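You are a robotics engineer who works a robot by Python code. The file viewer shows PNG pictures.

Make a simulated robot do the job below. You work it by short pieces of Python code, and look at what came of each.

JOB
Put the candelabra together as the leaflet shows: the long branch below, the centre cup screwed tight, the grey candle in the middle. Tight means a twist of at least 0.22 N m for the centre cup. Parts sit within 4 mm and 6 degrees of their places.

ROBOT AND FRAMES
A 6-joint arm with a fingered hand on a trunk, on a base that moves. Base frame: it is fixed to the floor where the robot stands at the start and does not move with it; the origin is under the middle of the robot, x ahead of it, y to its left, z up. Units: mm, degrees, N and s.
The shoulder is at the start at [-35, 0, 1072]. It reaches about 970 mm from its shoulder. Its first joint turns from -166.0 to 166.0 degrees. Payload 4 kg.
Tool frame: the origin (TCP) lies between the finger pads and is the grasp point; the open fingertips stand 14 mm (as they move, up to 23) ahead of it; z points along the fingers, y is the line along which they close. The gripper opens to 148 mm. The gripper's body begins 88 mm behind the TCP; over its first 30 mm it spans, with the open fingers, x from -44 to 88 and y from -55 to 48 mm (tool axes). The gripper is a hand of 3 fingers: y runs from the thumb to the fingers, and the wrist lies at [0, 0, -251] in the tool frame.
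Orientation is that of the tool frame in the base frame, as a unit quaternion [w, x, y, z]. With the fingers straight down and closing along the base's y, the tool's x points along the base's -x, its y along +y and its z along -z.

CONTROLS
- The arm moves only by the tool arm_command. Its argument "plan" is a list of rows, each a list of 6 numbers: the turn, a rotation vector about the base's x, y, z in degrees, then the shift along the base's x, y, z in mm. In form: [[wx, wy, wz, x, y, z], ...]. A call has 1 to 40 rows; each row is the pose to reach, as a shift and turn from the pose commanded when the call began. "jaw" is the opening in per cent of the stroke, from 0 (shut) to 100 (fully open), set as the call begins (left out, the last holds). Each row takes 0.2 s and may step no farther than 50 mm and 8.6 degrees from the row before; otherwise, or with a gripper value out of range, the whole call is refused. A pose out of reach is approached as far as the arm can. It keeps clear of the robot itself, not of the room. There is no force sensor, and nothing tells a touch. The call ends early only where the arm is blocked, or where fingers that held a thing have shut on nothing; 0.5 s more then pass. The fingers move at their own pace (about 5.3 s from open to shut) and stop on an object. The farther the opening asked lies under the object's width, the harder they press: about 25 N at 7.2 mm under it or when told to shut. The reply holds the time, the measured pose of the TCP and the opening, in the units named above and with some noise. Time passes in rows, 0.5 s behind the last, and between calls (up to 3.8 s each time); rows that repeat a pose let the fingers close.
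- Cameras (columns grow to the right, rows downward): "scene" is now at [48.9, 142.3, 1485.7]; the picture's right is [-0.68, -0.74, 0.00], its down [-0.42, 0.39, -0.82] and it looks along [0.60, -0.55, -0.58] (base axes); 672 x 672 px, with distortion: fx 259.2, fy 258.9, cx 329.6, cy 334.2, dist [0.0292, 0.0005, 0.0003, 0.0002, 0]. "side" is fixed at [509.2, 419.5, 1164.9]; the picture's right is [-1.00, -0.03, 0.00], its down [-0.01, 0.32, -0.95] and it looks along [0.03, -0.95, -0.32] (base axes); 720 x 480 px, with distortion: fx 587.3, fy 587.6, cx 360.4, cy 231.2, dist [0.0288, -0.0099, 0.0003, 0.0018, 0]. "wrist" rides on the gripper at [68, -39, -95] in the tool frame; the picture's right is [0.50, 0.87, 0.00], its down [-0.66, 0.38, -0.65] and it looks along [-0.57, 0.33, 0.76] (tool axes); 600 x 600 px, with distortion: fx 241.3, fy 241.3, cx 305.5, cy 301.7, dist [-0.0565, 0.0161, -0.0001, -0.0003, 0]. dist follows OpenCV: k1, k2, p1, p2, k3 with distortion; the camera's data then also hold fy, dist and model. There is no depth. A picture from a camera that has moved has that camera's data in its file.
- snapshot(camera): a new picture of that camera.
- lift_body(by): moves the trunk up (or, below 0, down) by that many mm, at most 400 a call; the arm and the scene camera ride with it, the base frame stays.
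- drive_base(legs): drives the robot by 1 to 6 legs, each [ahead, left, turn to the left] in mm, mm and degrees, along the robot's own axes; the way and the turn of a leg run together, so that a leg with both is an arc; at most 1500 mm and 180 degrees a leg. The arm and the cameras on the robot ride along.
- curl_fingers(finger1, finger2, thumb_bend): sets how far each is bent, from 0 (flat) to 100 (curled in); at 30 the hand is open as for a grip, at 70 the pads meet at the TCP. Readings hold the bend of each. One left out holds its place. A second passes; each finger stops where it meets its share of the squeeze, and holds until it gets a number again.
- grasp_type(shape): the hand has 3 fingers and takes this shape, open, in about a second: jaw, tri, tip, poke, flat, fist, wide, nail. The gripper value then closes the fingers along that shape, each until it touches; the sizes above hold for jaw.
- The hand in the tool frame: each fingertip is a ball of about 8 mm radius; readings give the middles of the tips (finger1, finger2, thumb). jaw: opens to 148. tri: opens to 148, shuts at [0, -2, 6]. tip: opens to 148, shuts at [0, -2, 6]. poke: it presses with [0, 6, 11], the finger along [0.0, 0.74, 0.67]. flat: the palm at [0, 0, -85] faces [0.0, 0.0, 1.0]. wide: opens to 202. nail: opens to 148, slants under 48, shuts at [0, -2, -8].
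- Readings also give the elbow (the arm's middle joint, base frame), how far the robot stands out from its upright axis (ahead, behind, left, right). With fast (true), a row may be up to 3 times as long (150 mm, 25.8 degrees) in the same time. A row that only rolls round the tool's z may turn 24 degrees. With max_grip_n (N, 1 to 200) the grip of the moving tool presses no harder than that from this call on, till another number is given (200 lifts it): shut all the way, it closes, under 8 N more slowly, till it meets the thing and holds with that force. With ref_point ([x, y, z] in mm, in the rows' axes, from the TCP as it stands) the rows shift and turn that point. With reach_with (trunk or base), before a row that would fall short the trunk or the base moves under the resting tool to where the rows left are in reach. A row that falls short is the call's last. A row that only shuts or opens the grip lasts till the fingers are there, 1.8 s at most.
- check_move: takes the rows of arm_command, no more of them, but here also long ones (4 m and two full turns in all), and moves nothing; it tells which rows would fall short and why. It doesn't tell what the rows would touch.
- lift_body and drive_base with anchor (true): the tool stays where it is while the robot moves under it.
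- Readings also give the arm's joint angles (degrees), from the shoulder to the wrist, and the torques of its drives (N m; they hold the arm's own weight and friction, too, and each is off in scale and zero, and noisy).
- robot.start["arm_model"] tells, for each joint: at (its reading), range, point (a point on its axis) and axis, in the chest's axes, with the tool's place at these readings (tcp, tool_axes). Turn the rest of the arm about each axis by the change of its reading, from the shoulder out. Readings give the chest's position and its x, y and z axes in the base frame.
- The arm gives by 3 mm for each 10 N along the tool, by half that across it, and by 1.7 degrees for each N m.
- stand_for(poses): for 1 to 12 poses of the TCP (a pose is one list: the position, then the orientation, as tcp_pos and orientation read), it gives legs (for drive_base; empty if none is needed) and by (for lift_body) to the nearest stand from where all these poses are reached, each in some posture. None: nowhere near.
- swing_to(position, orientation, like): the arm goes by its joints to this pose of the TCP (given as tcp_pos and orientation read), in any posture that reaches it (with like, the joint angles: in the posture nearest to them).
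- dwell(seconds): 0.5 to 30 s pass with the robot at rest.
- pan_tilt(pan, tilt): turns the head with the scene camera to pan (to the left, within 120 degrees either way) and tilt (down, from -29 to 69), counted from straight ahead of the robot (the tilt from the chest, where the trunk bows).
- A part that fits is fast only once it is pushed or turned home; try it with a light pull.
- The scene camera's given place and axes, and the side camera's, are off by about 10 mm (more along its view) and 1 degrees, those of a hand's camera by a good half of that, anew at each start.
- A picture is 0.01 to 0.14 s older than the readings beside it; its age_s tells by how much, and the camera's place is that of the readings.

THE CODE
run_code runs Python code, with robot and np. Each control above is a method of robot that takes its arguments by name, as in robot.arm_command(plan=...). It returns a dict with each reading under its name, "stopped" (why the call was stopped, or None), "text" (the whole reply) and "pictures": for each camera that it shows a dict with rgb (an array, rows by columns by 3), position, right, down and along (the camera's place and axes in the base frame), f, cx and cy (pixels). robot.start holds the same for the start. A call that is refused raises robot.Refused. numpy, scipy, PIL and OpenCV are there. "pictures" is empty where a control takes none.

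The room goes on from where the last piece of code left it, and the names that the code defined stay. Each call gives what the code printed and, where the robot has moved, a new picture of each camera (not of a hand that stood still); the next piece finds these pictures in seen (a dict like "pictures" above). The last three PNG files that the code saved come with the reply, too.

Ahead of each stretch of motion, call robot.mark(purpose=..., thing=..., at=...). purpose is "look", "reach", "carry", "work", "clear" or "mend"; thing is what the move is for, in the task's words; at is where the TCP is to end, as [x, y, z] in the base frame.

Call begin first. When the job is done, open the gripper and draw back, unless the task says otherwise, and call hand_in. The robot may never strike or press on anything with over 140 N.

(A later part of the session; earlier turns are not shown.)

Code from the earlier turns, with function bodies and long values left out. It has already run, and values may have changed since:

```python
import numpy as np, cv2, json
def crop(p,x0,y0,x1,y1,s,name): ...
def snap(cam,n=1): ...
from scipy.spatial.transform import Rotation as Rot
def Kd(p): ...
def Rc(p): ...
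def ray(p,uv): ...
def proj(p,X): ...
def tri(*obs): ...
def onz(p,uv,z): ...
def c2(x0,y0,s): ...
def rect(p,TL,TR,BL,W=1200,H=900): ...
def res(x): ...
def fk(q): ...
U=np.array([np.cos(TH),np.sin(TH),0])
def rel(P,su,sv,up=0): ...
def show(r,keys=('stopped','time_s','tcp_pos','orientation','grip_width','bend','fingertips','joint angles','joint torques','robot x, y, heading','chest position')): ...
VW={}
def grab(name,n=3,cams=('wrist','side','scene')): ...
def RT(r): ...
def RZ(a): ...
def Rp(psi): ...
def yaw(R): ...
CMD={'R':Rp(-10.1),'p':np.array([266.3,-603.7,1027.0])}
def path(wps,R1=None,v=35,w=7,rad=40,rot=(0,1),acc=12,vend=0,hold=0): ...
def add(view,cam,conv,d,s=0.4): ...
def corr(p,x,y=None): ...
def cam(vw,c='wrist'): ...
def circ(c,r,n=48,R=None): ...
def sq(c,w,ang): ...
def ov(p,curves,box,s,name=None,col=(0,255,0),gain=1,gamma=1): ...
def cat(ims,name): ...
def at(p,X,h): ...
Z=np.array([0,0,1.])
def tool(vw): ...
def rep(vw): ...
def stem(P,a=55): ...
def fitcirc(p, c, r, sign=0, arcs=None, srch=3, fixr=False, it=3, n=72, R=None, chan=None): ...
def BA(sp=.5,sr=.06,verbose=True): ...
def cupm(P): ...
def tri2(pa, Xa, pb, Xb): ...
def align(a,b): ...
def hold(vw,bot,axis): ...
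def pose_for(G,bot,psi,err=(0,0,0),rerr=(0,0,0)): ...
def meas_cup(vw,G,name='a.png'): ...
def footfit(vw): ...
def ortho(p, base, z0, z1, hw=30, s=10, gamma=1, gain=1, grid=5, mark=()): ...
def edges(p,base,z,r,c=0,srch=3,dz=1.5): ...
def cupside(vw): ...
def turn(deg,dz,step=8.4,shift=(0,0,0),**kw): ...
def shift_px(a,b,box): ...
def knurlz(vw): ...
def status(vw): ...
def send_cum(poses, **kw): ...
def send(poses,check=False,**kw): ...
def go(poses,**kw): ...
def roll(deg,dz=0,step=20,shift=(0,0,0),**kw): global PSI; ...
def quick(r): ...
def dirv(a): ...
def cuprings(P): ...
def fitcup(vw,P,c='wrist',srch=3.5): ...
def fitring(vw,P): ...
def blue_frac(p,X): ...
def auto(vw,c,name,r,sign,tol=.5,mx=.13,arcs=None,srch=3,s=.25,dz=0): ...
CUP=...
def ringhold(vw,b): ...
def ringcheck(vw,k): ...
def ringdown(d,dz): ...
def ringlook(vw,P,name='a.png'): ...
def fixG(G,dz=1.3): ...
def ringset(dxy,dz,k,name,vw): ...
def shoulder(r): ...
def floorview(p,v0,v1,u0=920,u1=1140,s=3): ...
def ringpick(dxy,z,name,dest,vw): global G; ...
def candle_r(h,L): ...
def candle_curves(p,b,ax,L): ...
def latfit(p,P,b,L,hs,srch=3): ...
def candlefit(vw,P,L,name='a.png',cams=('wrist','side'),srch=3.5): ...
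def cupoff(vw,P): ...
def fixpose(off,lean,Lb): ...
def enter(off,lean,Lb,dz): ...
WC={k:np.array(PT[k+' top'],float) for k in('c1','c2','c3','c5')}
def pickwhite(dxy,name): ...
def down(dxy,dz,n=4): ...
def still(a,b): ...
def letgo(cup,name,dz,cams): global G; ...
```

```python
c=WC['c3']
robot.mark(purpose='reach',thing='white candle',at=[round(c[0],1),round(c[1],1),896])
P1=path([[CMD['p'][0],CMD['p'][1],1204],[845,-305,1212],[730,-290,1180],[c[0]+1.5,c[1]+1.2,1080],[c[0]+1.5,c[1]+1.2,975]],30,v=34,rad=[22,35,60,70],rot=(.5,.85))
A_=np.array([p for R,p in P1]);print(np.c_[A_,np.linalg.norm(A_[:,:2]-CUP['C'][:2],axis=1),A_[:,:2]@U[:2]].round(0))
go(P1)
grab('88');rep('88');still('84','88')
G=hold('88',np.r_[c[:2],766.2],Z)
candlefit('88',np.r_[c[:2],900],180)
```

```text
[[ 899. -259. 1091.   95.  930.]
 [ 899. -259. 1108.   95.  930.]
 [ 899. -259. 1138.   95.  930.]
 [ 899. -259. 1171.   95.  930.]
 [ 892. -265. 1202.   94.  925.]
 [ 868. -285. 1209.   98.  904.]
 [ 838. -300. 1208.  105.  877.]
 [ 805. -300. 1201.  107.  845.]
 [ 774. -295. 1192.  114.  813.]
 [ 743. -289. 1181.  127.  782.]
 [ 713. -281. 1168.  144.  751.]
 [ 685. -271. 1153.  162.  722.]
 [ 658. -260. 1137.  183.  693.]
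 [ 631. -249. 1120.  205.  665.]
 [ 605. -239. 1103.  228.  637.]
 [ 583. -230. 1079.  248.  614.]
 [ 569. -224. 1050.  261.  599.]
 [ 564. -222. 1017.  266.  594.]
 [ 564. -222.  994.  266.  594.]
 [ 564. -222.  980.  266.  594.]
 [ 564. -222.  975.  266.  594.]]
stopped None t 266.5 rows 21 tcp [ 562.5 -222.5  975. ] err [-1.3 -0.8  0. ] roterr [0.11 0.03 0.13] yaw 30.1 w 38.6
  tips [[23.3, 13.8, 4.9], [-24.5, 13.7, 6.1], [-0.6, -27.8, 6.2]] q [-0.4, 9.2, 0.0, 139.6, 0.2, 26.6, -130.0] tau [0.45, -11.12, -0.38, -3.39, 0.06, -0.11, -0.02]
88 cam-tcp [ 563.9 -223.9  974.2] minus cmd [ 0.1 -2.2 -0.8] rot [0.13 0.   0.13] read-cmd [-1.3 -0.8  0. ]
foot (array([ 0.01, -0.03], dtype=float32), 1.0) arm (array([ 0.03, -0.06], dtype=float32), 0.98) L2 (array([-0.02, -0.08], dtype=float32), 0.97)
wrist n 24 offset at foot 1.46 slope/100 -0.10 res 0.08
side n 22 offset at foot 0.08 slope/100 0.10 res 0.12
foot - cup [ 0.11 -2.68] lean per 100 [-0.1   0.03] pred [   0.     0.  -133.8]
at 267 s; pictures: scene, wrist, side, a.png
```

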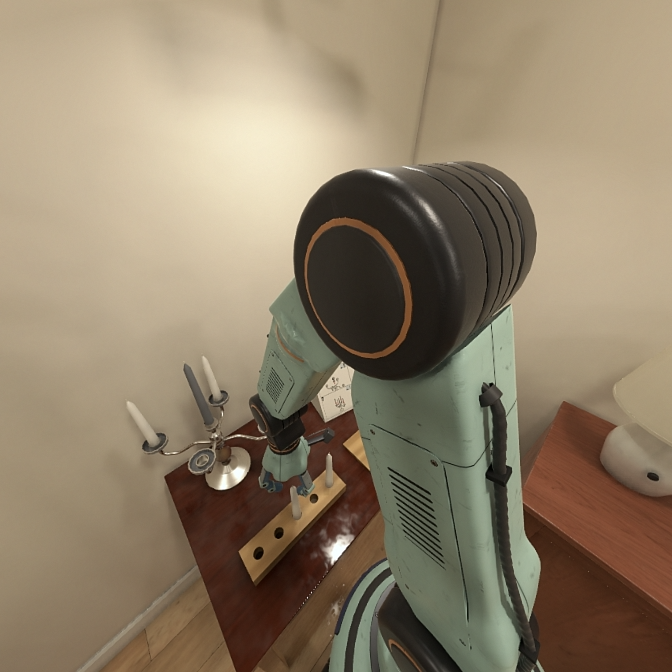

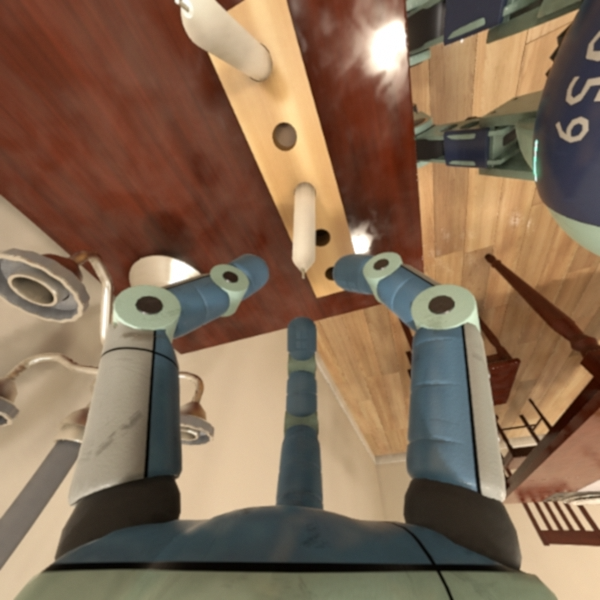

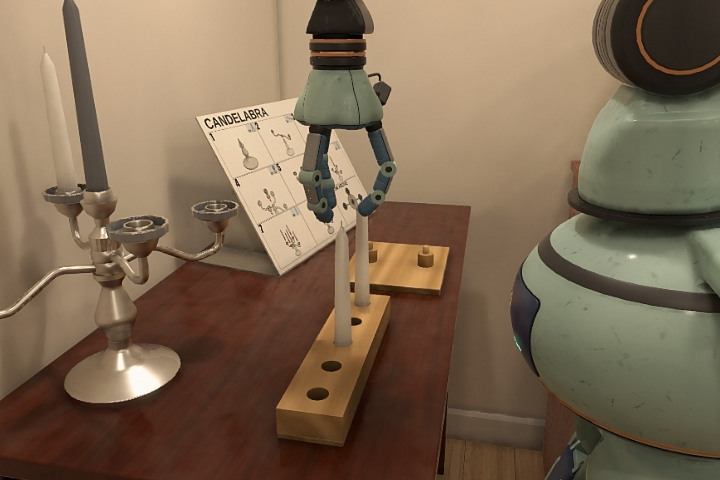

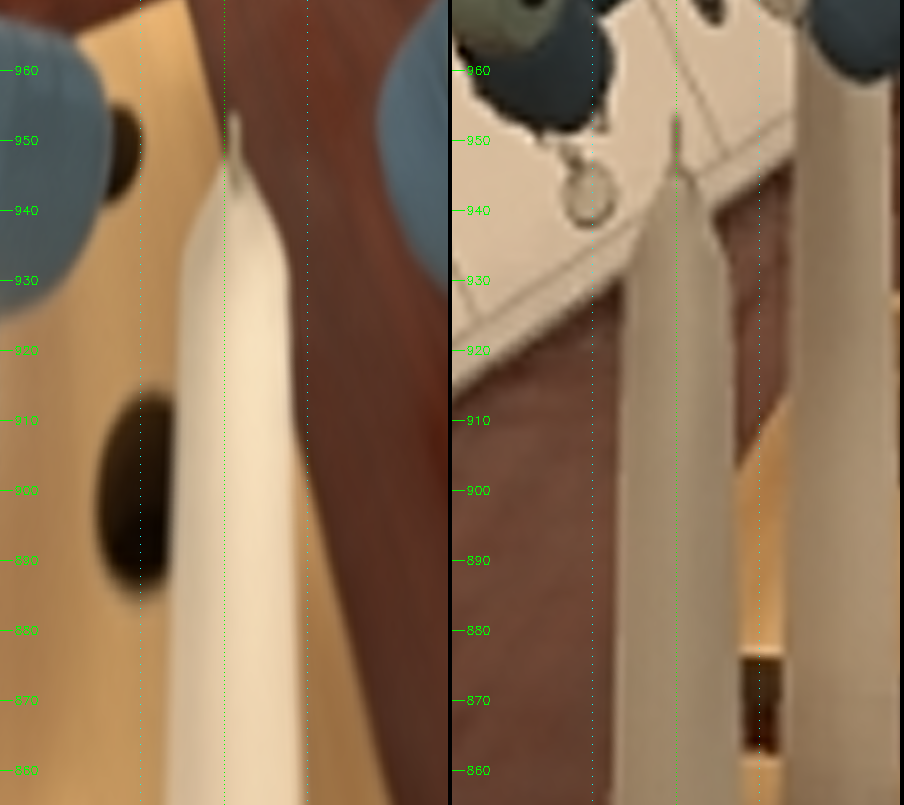

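```python
pickwhite([.2,-.2],'89')
robot.mark(purpose='carry',thing='white candle',at=(CUP['S1']+108*Z).round(1).tolist())
go(path([CMD['p']+100*Z],v=22,acc=7))
grab('89');rep('89')
R,t=tool('89');G=hold('89',t-129.5*Z,Z)
X=candlefit('89',t-129.5*Z,180)
```

```text
stopped None t 268.4 rows 7 tcp [ 564.2 -221.1  895.3] err [ 0.2  0.8 -0.7] roterr [0.11 0.03 0.13] yaw 30.1 w 38.6
  tips [[23.3, 13.8, 4.9], [-24.5, 13.7, 6.1], [-0.6, -27.8, 6.2]] q [-0.6, 23.0, 0.0, 140.4, 0.3, 11.9, -129.9] tau [0.09, -12.89, -0.14, -2.03, -0.03, -0.13, 0.02]
stopped None t 270.7 rows 5 tcp [ 564.2 -221.2  895. ] err [ 0.2  0.7 -1. ] roterr [0.11 0.03 0.13] yaw 30.1 w 10.1
  tips [[13.2, 8.3, 5.6], [-11.3, 6.2, 6.1], [-0.8, -11.1, 6.1]] q [-0.6, 23.0, 0.0, 140.4, 0.2, 11.9, -129.8] tau [-0.16, -13.05, -0.36, -2.01, 0.0, -0.03, -0.01]
89g cam-tcp [ 564.  -223.2  896.1] minus cmd [-0.  -1.3  0.1] rot [ 0.07 -0.13  0.03] read-cmd [ 0.2  0.7 -1. ]
stopped None t 272.8 rows 9 tcp [ 563.7 -221.7  995.3] err [-0.3  0.2 -0.7] roterr [-0.    0.    0.13] yaw 30.1 w 10.2
  tips [[13.2, 8.1, 6.4], [-11.4, 6.7, 5.3], [-0.8, -11.1, 6.1]] q [-0.4, 5.9, 0.0, 138.8, 0.1, 30.6, -130.0] tau [0.35, -9.52, -0.68, -4.78, 0.05, 0.02, -0.02]
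89 cam-tcp [ 562.6 -223.   994.7] minus cmd [-1.5 -1.  -1.3] rot [ 0.16 -0.07  0.17] read-cmd [-0.3  0.2 -0.7]
wrist n 16 offset at foot -1.08 slope/100 -0.52 res 0.05
side n 19 offset at foot -0.61 slope/100 1.05 res 0.09
foot - cup [0.42 2.71] lean per 100 [-1.01 -0.64] pred [ 0.  0. -0.]
at 273 s; pictures: scene, wrist, side, a.png
```

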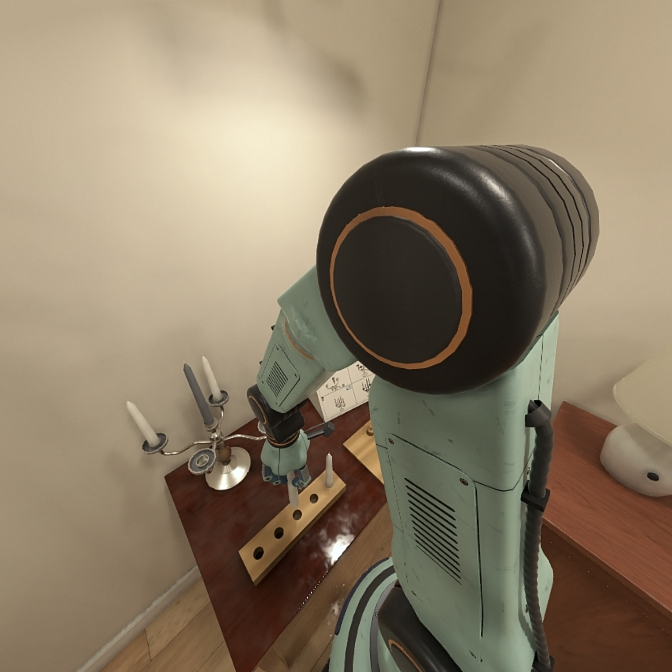

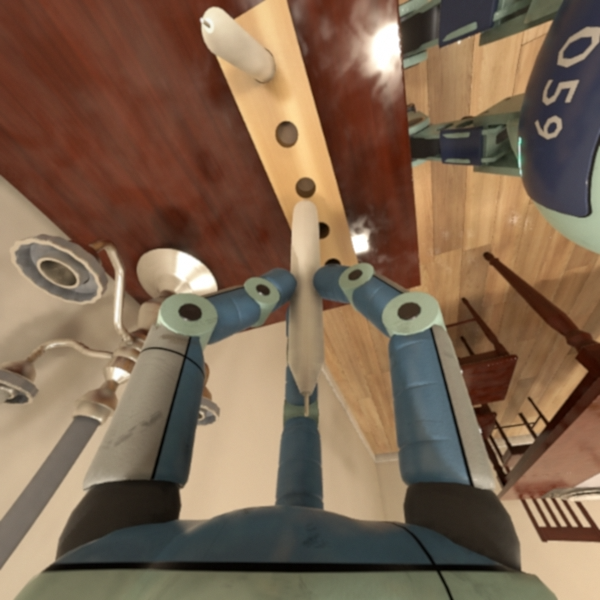

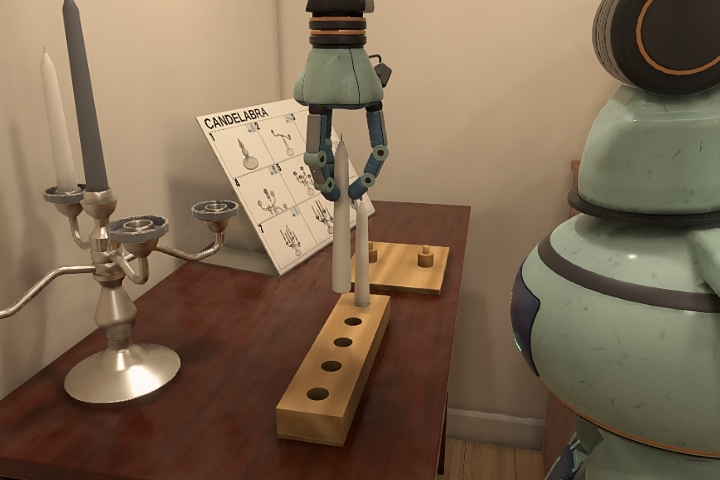

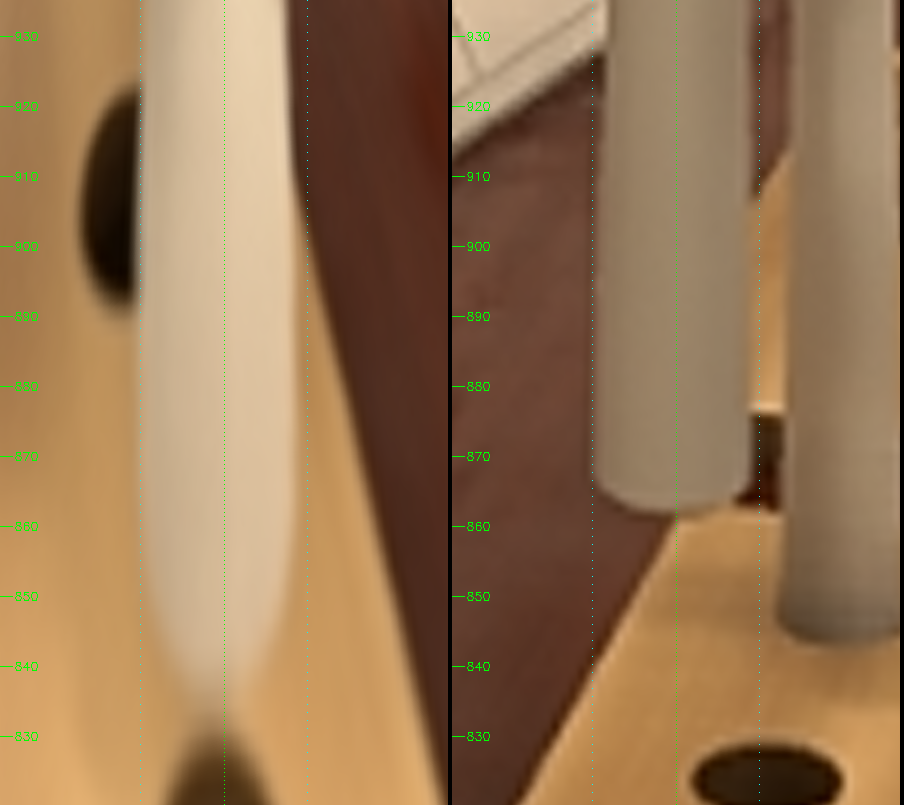

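```python
R,t=tool('89');G=hold('89',t+[-.3,1.5,-129.2],[-.9,-.5,100])
R1,p1=pose_for(G,CUP['S1']+12*Z,10,err=(0,-1.2,0))
print(p1,Rot.from_matrix(R1@Rp(10).T).as_rotvec(degrees=True))
P1=path([[590,-205,1095],[700,-130,1152],np.r_[p1[:2],1155],p1],R1,v=32,acc=8,rad=[60,50,22],rot=(.05,.7))
A_=np.array([p for R,p in P1]);print(np.c_[A_,np.linalg.norm(A_[:,:2]-CUP['C'][:2],axis=1),np.linalg.norm(A_[:,:2]-CUP['S1'][:2],axis=1)].round(0))
go(P1)
grab('90');rep('90');still('84','90')
X=candlefit('90',CUP['S1'],180)
print(cupoff('90',CUP['S1']),CUP['S1'])
```

```text
[ 760.87869017 -129.30592812 1118.99795269] [ 3.46995182e-02  4.59778721e-01 -2.16986290e-16]
[[ 5.650e+02 -2.210e+02  1.000e+03  2.650e+02  2.150e+02]
 [ 5.680e+02 -2.190e+02  1.011e+03  2.620e+02  2.120e+02]
 [ 5.730e+02 -2.160e+02  1.029e+03  2.570e+02  2.060e+02]
 [ 5.800e+02 -2.110e+02  1.055e+03  2.490e+02  1.970e+02]
 [ 5.940e+02 -2.020e+02  1.081e+03  2.350e+02  1.810e+02]
 [ 6.130e+02 -1.900e+02  1.103e+03  2.160e+02  1.590e+02]
 [ 6.350e+02 -1.740e+02  1.118e+03  1.950e+02  1.330e+02]
 [ 6.590e+02 -1.580e+02  1.130e+03  1.740e+02  1.050e+02]
 [ 6.830e+02 -1.430e+02  1.142e+03  1.550e+02  7.800e+01]
 [ 7.110e+02 -1.320e+02  1.151e+03  1.340e+02  4.900e+01]
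 [ 7.380e+02 -1.300e+02  1.154e+03  1.120e+02  2.100e+01]
 [ 7.580e+02 -1.290e+02  1.146e+03  9.700e+01  2.000e+00]
 [ 7.610e+02 -1.290e+02  1.131e+03  9.500e+01  1.000e+00]
 [ 7.610e+02 -1.290e+02  1.122e+03  9.500e+01  1.000e+00]
 [ 7.610e+02 -1.290e+02  1.119e+03  9.500e+01  1.000e+00]]
stopped None t 276.1 rows 15 tcp [ 759.1 -131.2 1118.9] err [-1.8 -1.9 -0.1] roterr [-0.18 -0.13  0.21] yaw 10.2 w 9.8
  tips [[13.4, 8.1, 5.9], [-11.4, 6.7, 5.3], [-0.8, -11.1, 6.1]] q [-15.2, 19.2, 0.0, 93.0, -1.4, 63.8, -94.5] tau [-0.84, -17.14, -0.28, -6.69, -0.05, 0.0, 0.05]
90 cam-tcp [ 759.6 -129.3 1118.3] minus cmd [-1.3 -0.  -0.7] rot [-0.14 -0.06  0.22] read-cmd [-1.8 -1.9 -0.1]
foot (array([ 0.01, -0.02], dtype=float32), 0.99) arm (array([ 0.05, -0.08], dtype=float32), 0.99) L2 (array([ 0.03, -0.02], dtype=float32), 0.99)
wrist n 20 offset at foot -2.65 slope/100 0.70 res 0.13
side n 22 offset at foot -2.10 slope/100 2.27 res 0.09
foot - cup [0.6  3.85] lean per 100 [-1.55 -2.11] pred [-1.2  0.9 11.3]
(array([ 759.42, -128.89,  977.8 ]), 11.9, 0.14) [ 759.8 -129.2  977.8]
at 276 s; pictures: scene, wrist, side, a.png
```

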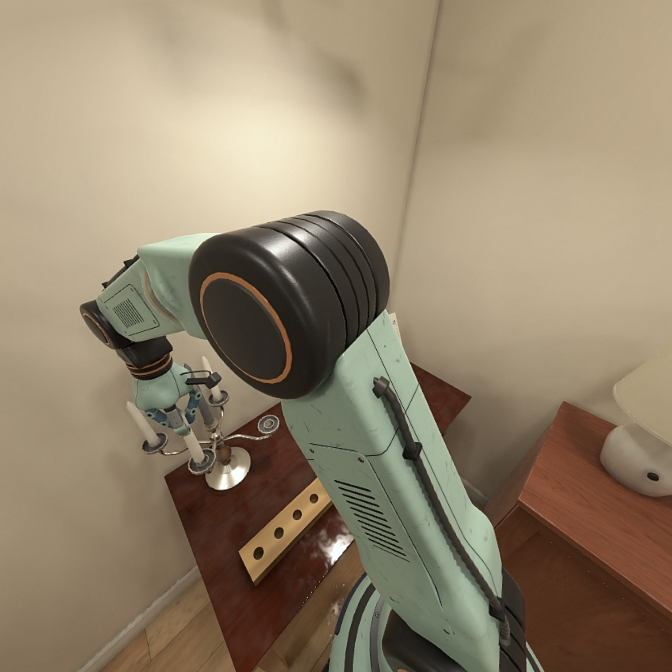

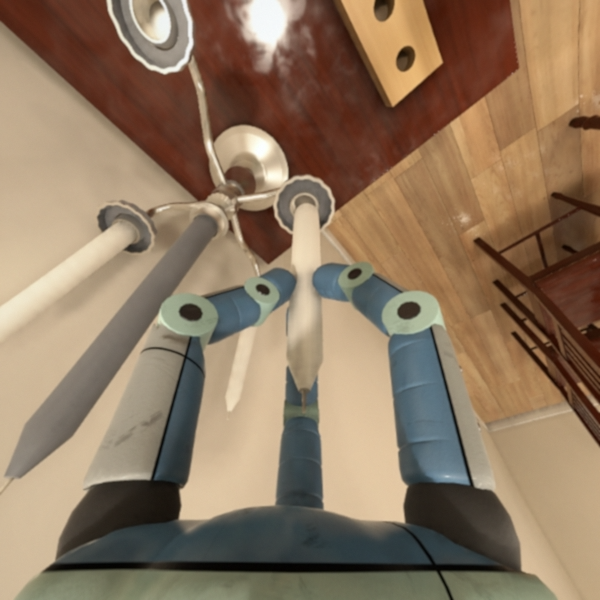

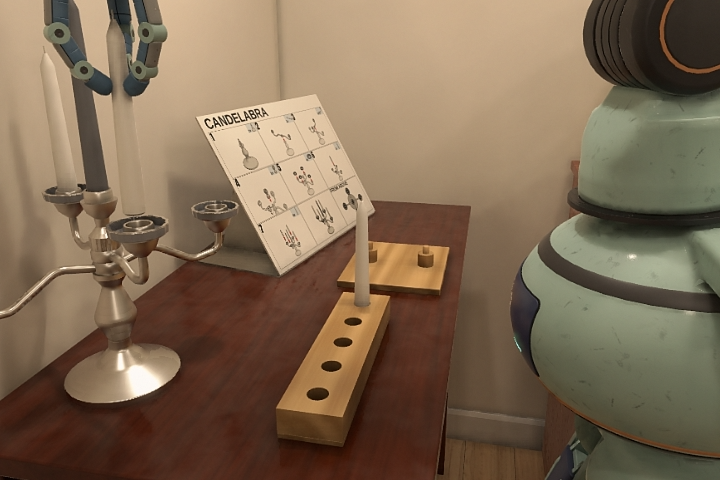

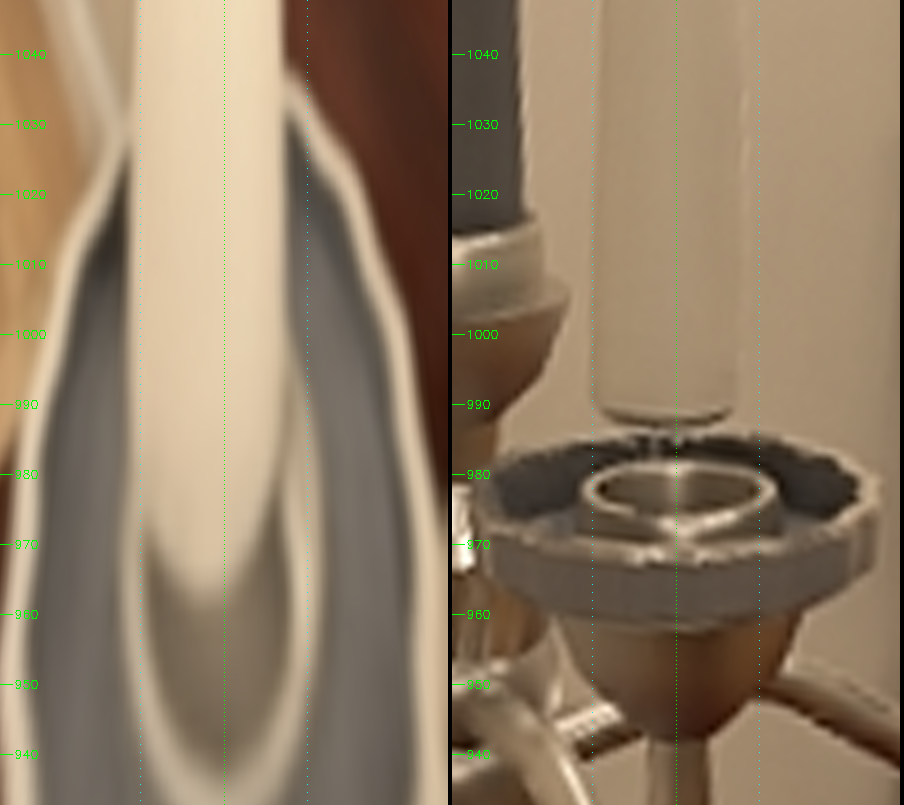

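```python
enter([.35,3.1],[-1.0,-1.7],129.2,15.3)
grab('91');rep('91');still('90','91')
print('wick',shift_px(VW['90']['wrist'],VW['91']['wrist'],(290,370,318,420)))
X=candlefit('91',CUP['S1'],180)
```

```text
stopped None t 278.0 rows 7 tcp [ 760.2 -132.6 1104.1] err [-1.6 -2.4  0.4] roterr [-0.16 -0.32  0.22] yaw 10.2 w 9.8
  tips [[13.4, 8.1, 5.9], [-11.4, 6.7, 5.3], [-0.8, -11.1, 6.1]] q [-15.5, 20.4, 0.0, 93.6, -2.5, 62.3, -93.7] tau [-0.29, -16.57, -0.06, -6.57, -0.02, 0.01, 0.0]
91 cam-tcp [ 760.6 -130.3 1104.1] minus cmd [-1.2 -0.1  0.4] rot [-0.11 -0.31  0.2 ] read-cmd [-1.6 -2.4  0.4]
foot (array([0., 0.], dtype=float32), 1.0) arm (array([0.01, 0.02], dtype=float32), 1.0) L2 (array([-0.05,  0.08], dtype=float32), 0.99)
wick (array([-0.08,  0.31], dtype=float32), 0.86)
wrist n 16 offset at foot -0.25 slope/100 -0.10 res 0.06
side n 20 offset at foot -1.17 slope/100 0.85 res 0.12
foot - cup [0.84 0.99] lean per 100 [-0.73 -0.46] pred [-0.8 -2.2 -2.9]
at 278 s; pictures: scene, wrist, side, a.png
```

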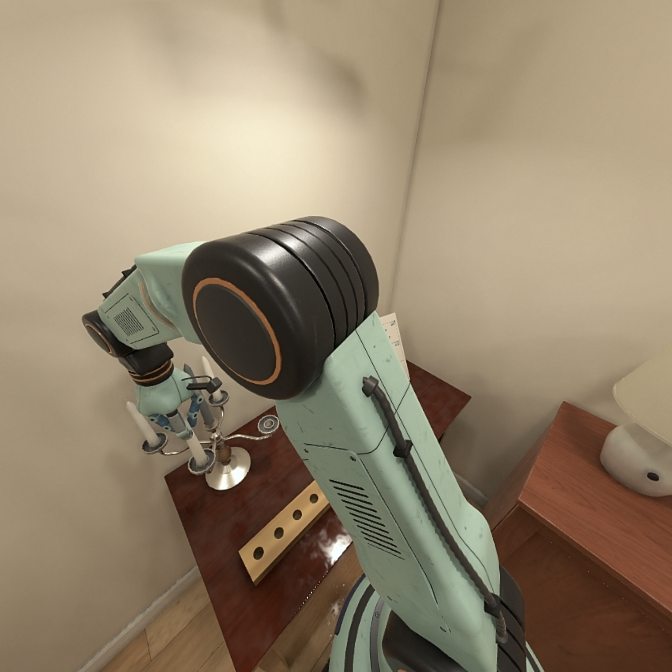

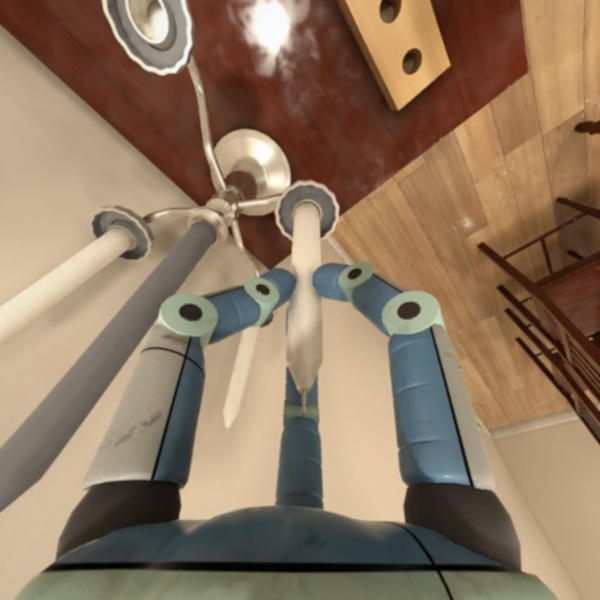

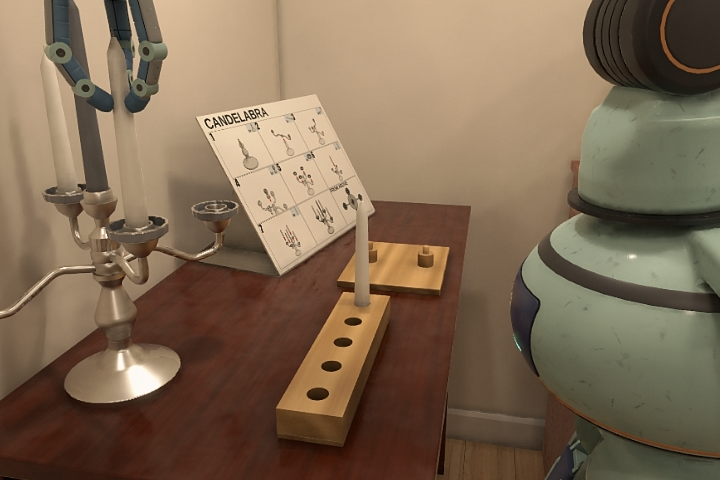

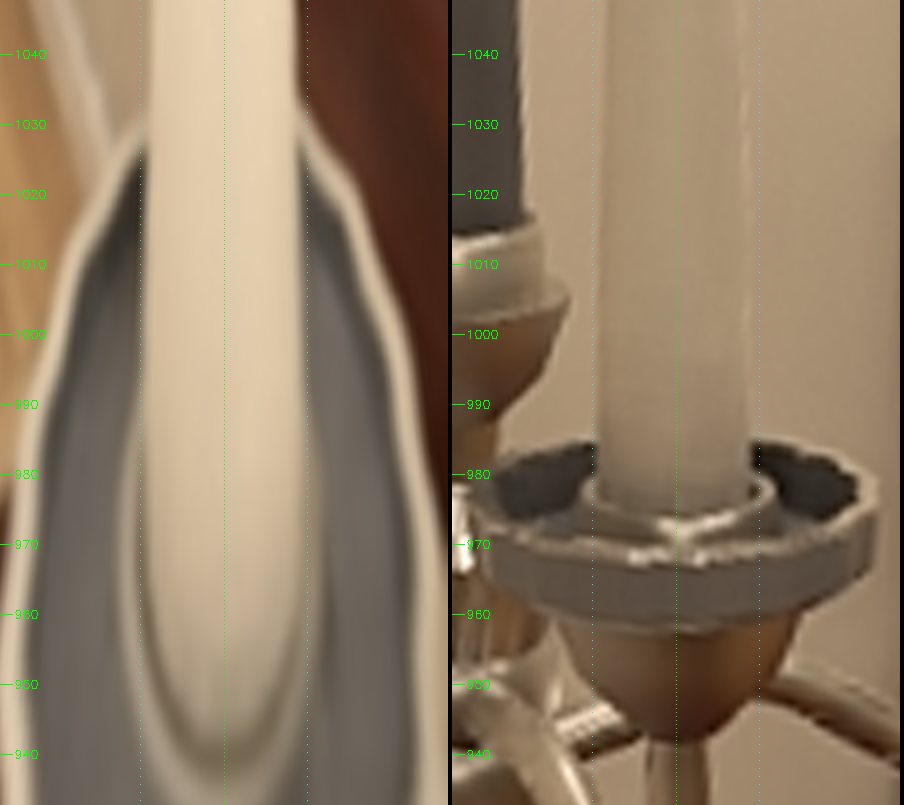

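```python
down([-.5,-.3],20.3,5)
grab('92');rep('92');still('90','92')
print('wick',shift_px(VW['91']['wrist'],VW['92']['wrist'],(290,370,318,420)))
X=candlefit('92',CUP['S1'],180)
```

```text
stopped None t 279.5 rows 5 tcp [ 760.9 -130.1 1085.4] err [-0.4  0.4  2. ] roterr [-0.04 -0.31  0.22] yaw 10.2 w 9.8
  tips [[13.4, 8.1, 5.9], [-11.4, 6.7, 5.3], [-0.8, -11.1, 6.1]] q [-15.4, 21.6, 0.0, 95.2, -2.5, 59.6, -93.6] tau [-0.33, -15.48, -0.25, -5.84, -0.05, 0.09, -0.01]
92 cam-tcp [ 760.8 -130.8 1084.6] minus cmd [-0.5 -0.3  1.2] rot [-0.08 -0.26  0.12] read-cmd [-0.4  0.4  2. ]
foot (array([ 0.01, -0.  ], dtype=float32), 1.0) arm (array([-0.03, -0.01], dtype=float32), 1.0) L2 (array([-0.12,  0.07], dtype=float32), 0.99)
wick (array([0.38, 0.35], dtype=float32), 0.88)
wrist n 16 offset at foot 0.05 slope/100 -0.08 res 0.06
side n 18 offset at foot -0.69 slope/100 0.36 res 0.25
foot - cup [0.58 0.4 ] lean per 100 [-0.32 -0.16] pred [ -0.8  -2.7 -22.4]
at 279 s; pictures: scene, wrist, side, a.png
```

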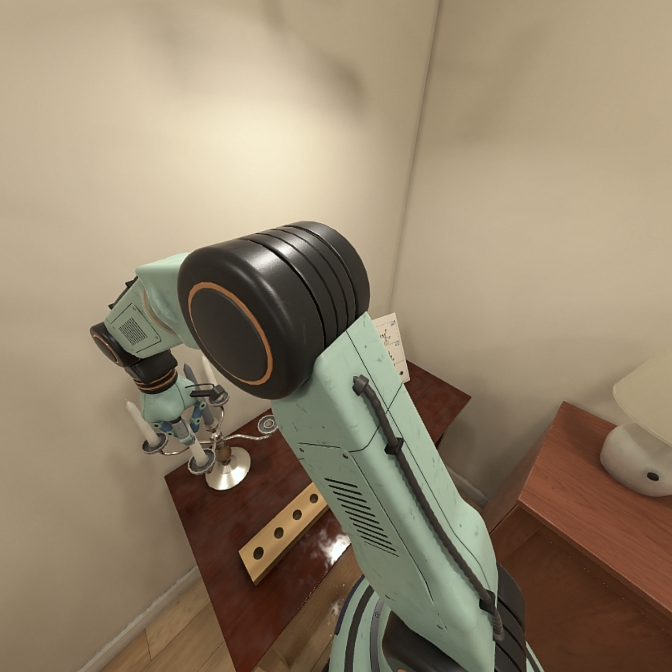

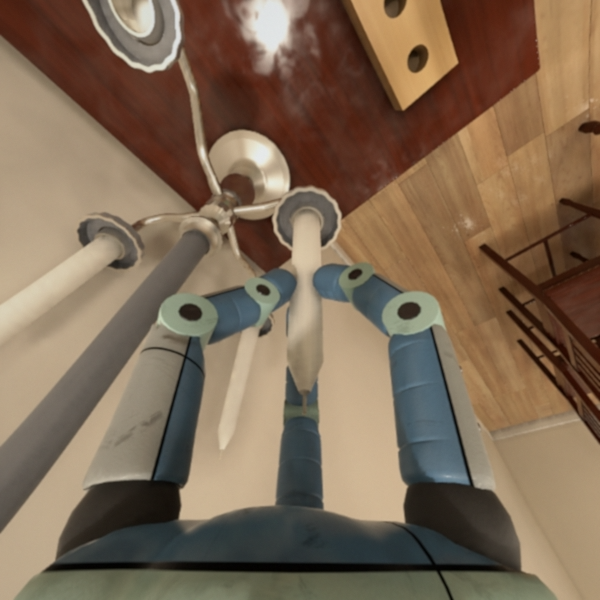

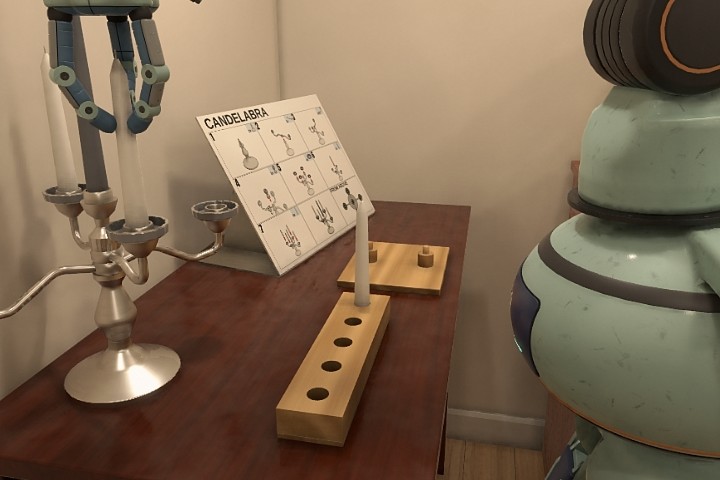

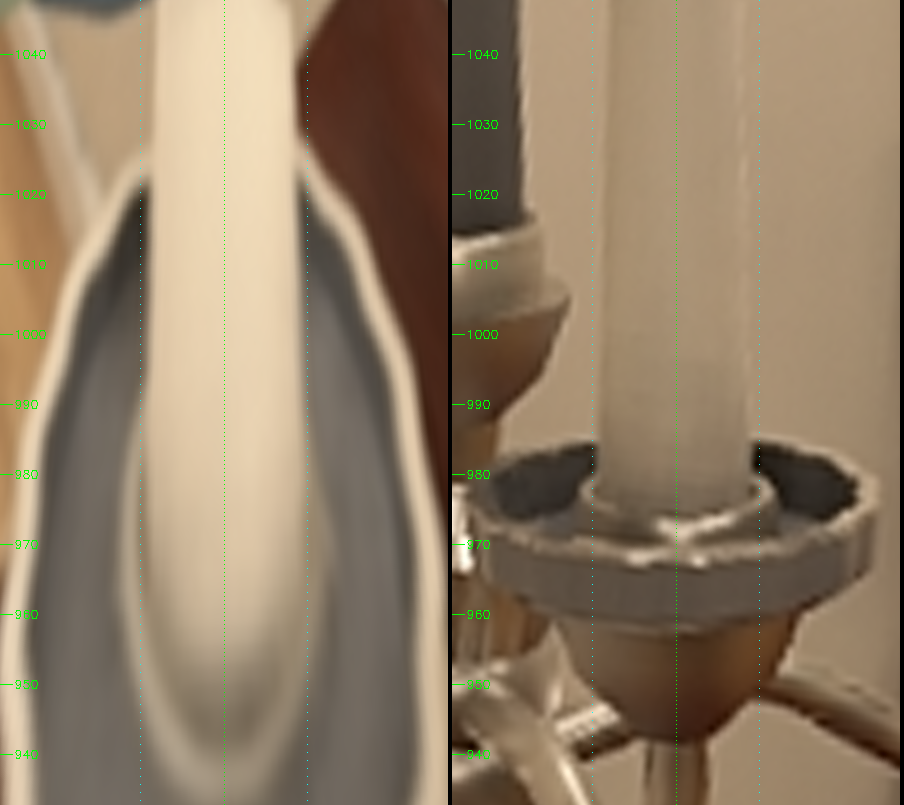

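```python
letgo('S1','93',1.2,('wrist','side'));still('90','93')
```

```text
stopped None t 280.5 rows 4 tcp [ 760.8 -130.1 1085.3] err [-0.5  0.4  0.7] roterr [-0.16 -0.32  0.22] yaw 10.2 w 40.9
  tips [[24.3, 14.0, 6.2], [-22.7, 14.3, 6.1], [0.4, -26.9, 4.8]] q [-15.4, 21.6, 0.0, 95.2, -2.5, 59.6, -93.6] tau [-0.22, -16.59, -0.28, -6.57, -0.05, 0.03, 0.02]
93 cam-tcp [ 760.7 -130.9 1084.6] minus cmd [-0.6 -0.4  0. ] rot [-0.1  -0.24  0.12] read-cmd [-0.5  0.4  0.7]
wrist n 18 offset at foot 0.09 slope/100 -0.14 res 0.05
side n 23 offset at foot -0.34 slope/100 -0.06 res 0.15
foot - cup [0.31 0.13] lean per 100 [-0.01  0.17] pred [  0.   0. -22.]
b.png (230, 170, 380, 440) 3.5
foot (array([ 0., -0.], dtype=float32), 1.0) arm (array([-0.03, -0.07], dtype=float32), 0.99) L2 (array([-0.16,  0.02], dtype=float32), 0.99)
at 281 s; pictures: scene, wrist, side, a.png, b.png
```

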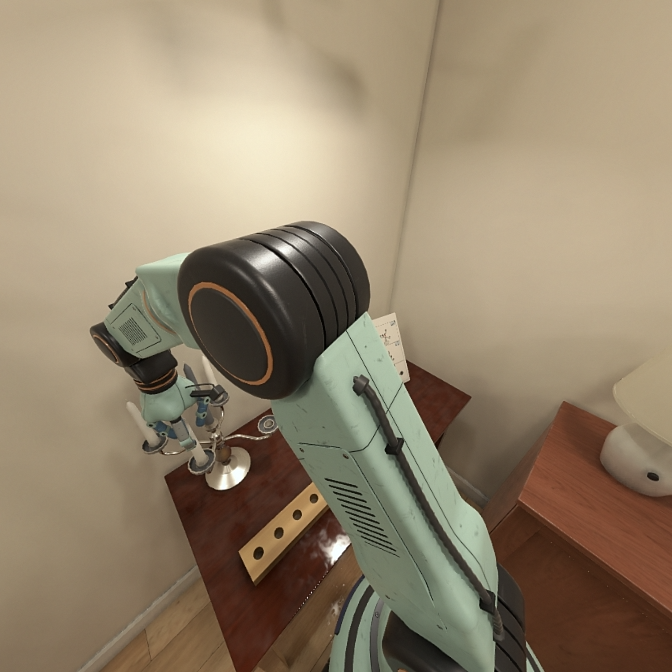

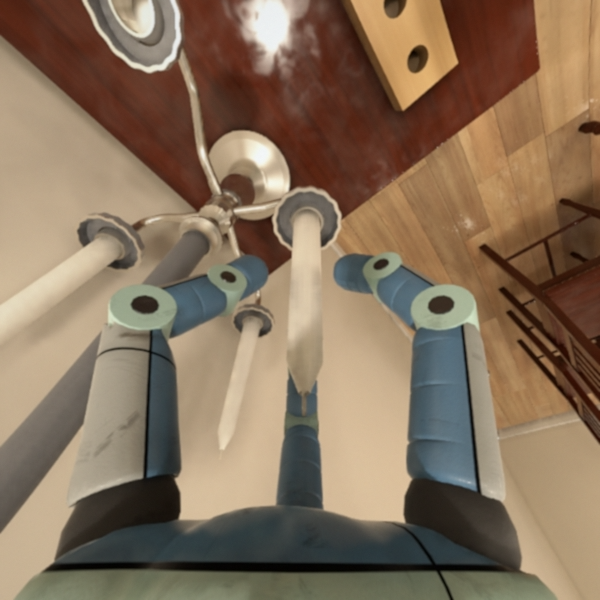

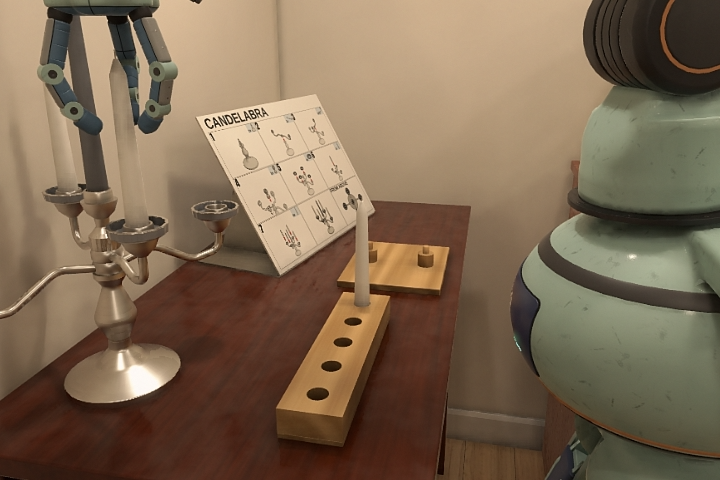

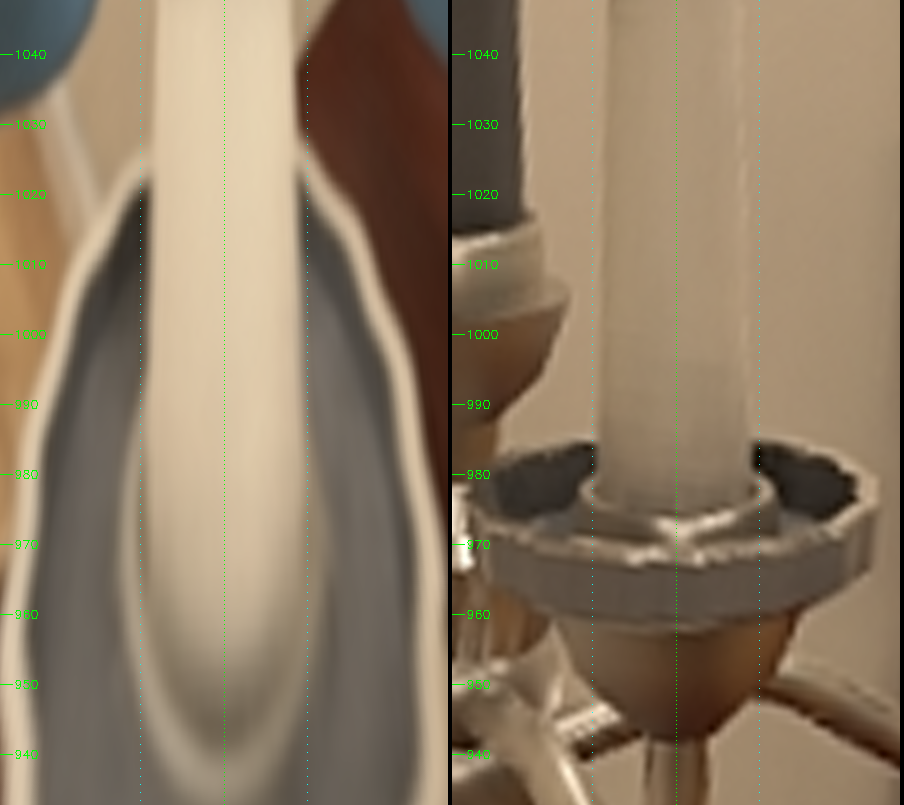

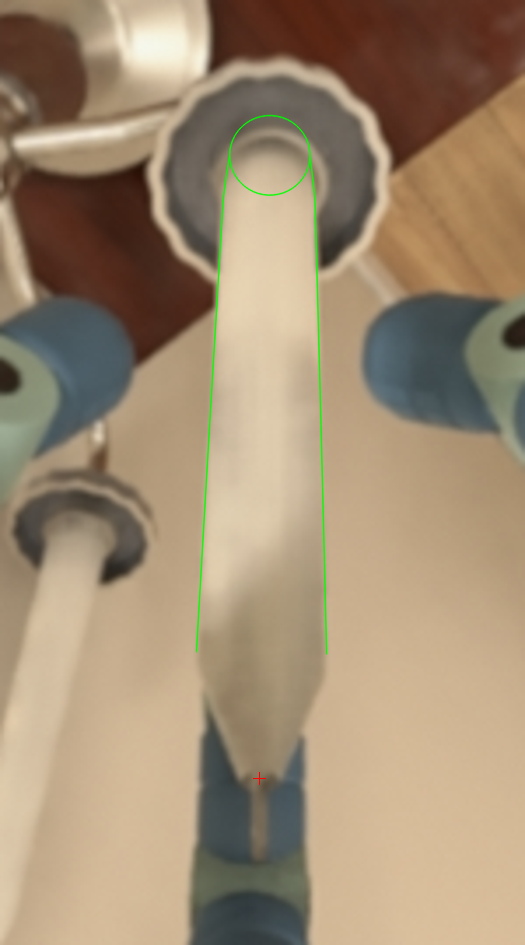

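```python
c=WC['c5']
robot.mark(purpose='reach',thing='white candle',at=[round(c[0],1),round(c[1],1),896])
P1=path([[CMD['p'][0],CMD['p'][1],1204],[690,-155,1195],[c[0]+1.5,c[1]+.5,1085],[c[0]+1.5,c[1]+.5,975]],10,v=34,rad=[22,45,70],rot=(.3,.85))
np.set_printoptions(suppress=True)
A_=np.array([p for R,p in P1]);print(np.c_[A_,np.linalg.norm(A_[:,:2]-CUP['C'][:2],axis=1),np.linalg.norm(A_[:,:2]-CUP['S1'][:2],axis=1)].round(0))
go(P1)
grab('94');rep('94');still('90','94')
G=hold('94',np.r_[c[:2],766.2],Z)
candlefit('94',np.r_[c[:2],900],180)
```

```text
[[ 761. -131. 1091.   94.    2.]
 [ 761. -131. 1108.   94.    2.]
 [ 761. -131. 1138.   94.    2.]
 [ 761. -131. 1172.   94.    2.]
 [ 751. -134. 1201.   99.   10.]
 [ 719. -145. 1199.  120.   44.]
 [ 691. -161. 1191.  142.   76.]
 [ 668. -182. 1178.  161.  106.]
 [ 648. -206. 1164.  181.  135.]
 [ 629. -229. 1149.  202.  165.]
 [ 610. -253. 1135.  226.  194.]
 [ 590. -276. 1120.  252.  224.]
 [ 571. -299. 1104.  277.  254.]
 [ 556. -318. 1081.  299.  278.]
 [ 546. -329. 1051.  312.  292.]
 [ 543. -333. 1018.  317.  297.]
 [ 543. -333.  994.  317.  297.]
 [ 543. -333.  980.  317.  297.]
 [ 543. -333.  975.  317.  297.]]
stopped None t 284.6 rows 19 tcp [ 543.3 -333.9  973.9] err [-0.1 -1.  -1.1] roterr [-0.12  0.1   0.21] yaw 10.2 w 39.9
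  tips [[24.3, 14.0, 6.2], [-22.7, 14.3, 6.1], [0.0, -26.1, 6.2]] q [19.4, 11.3, 0.0, 136.3, 2.8, 28.1, -132.2] tau [0.04, -11.71, -0.58, -3.75, -0.04, -0.07, 0.07]
94 cam-tcp [ 543.1 -333.   974.8] minus cmd [-0.3 -0.1 -0.2] rot [-0.11  0.14  0.25] read-cmd [-0.1 -1.  -1.1]
foot (array([-0.02, -0.  ], dtype=float32), 1.0) arm (array([-0.15,  0.03], dtype=float32), 0.99) L2 (array([-0.08, -0.08], dtype=float32), 0.97)
wrist n 23 offset at foot -0.00 slope/100 0.02 res 0.05
side n 21 offset at foot -0.27 slope/100 -0.18 res 0.09
foot - cup [0.27 0.21] lean per 100 [0.17 0.11] pred [   0.     0.  -133.8]
at 285 s; pictures: scene, wrist, side, a.png
```

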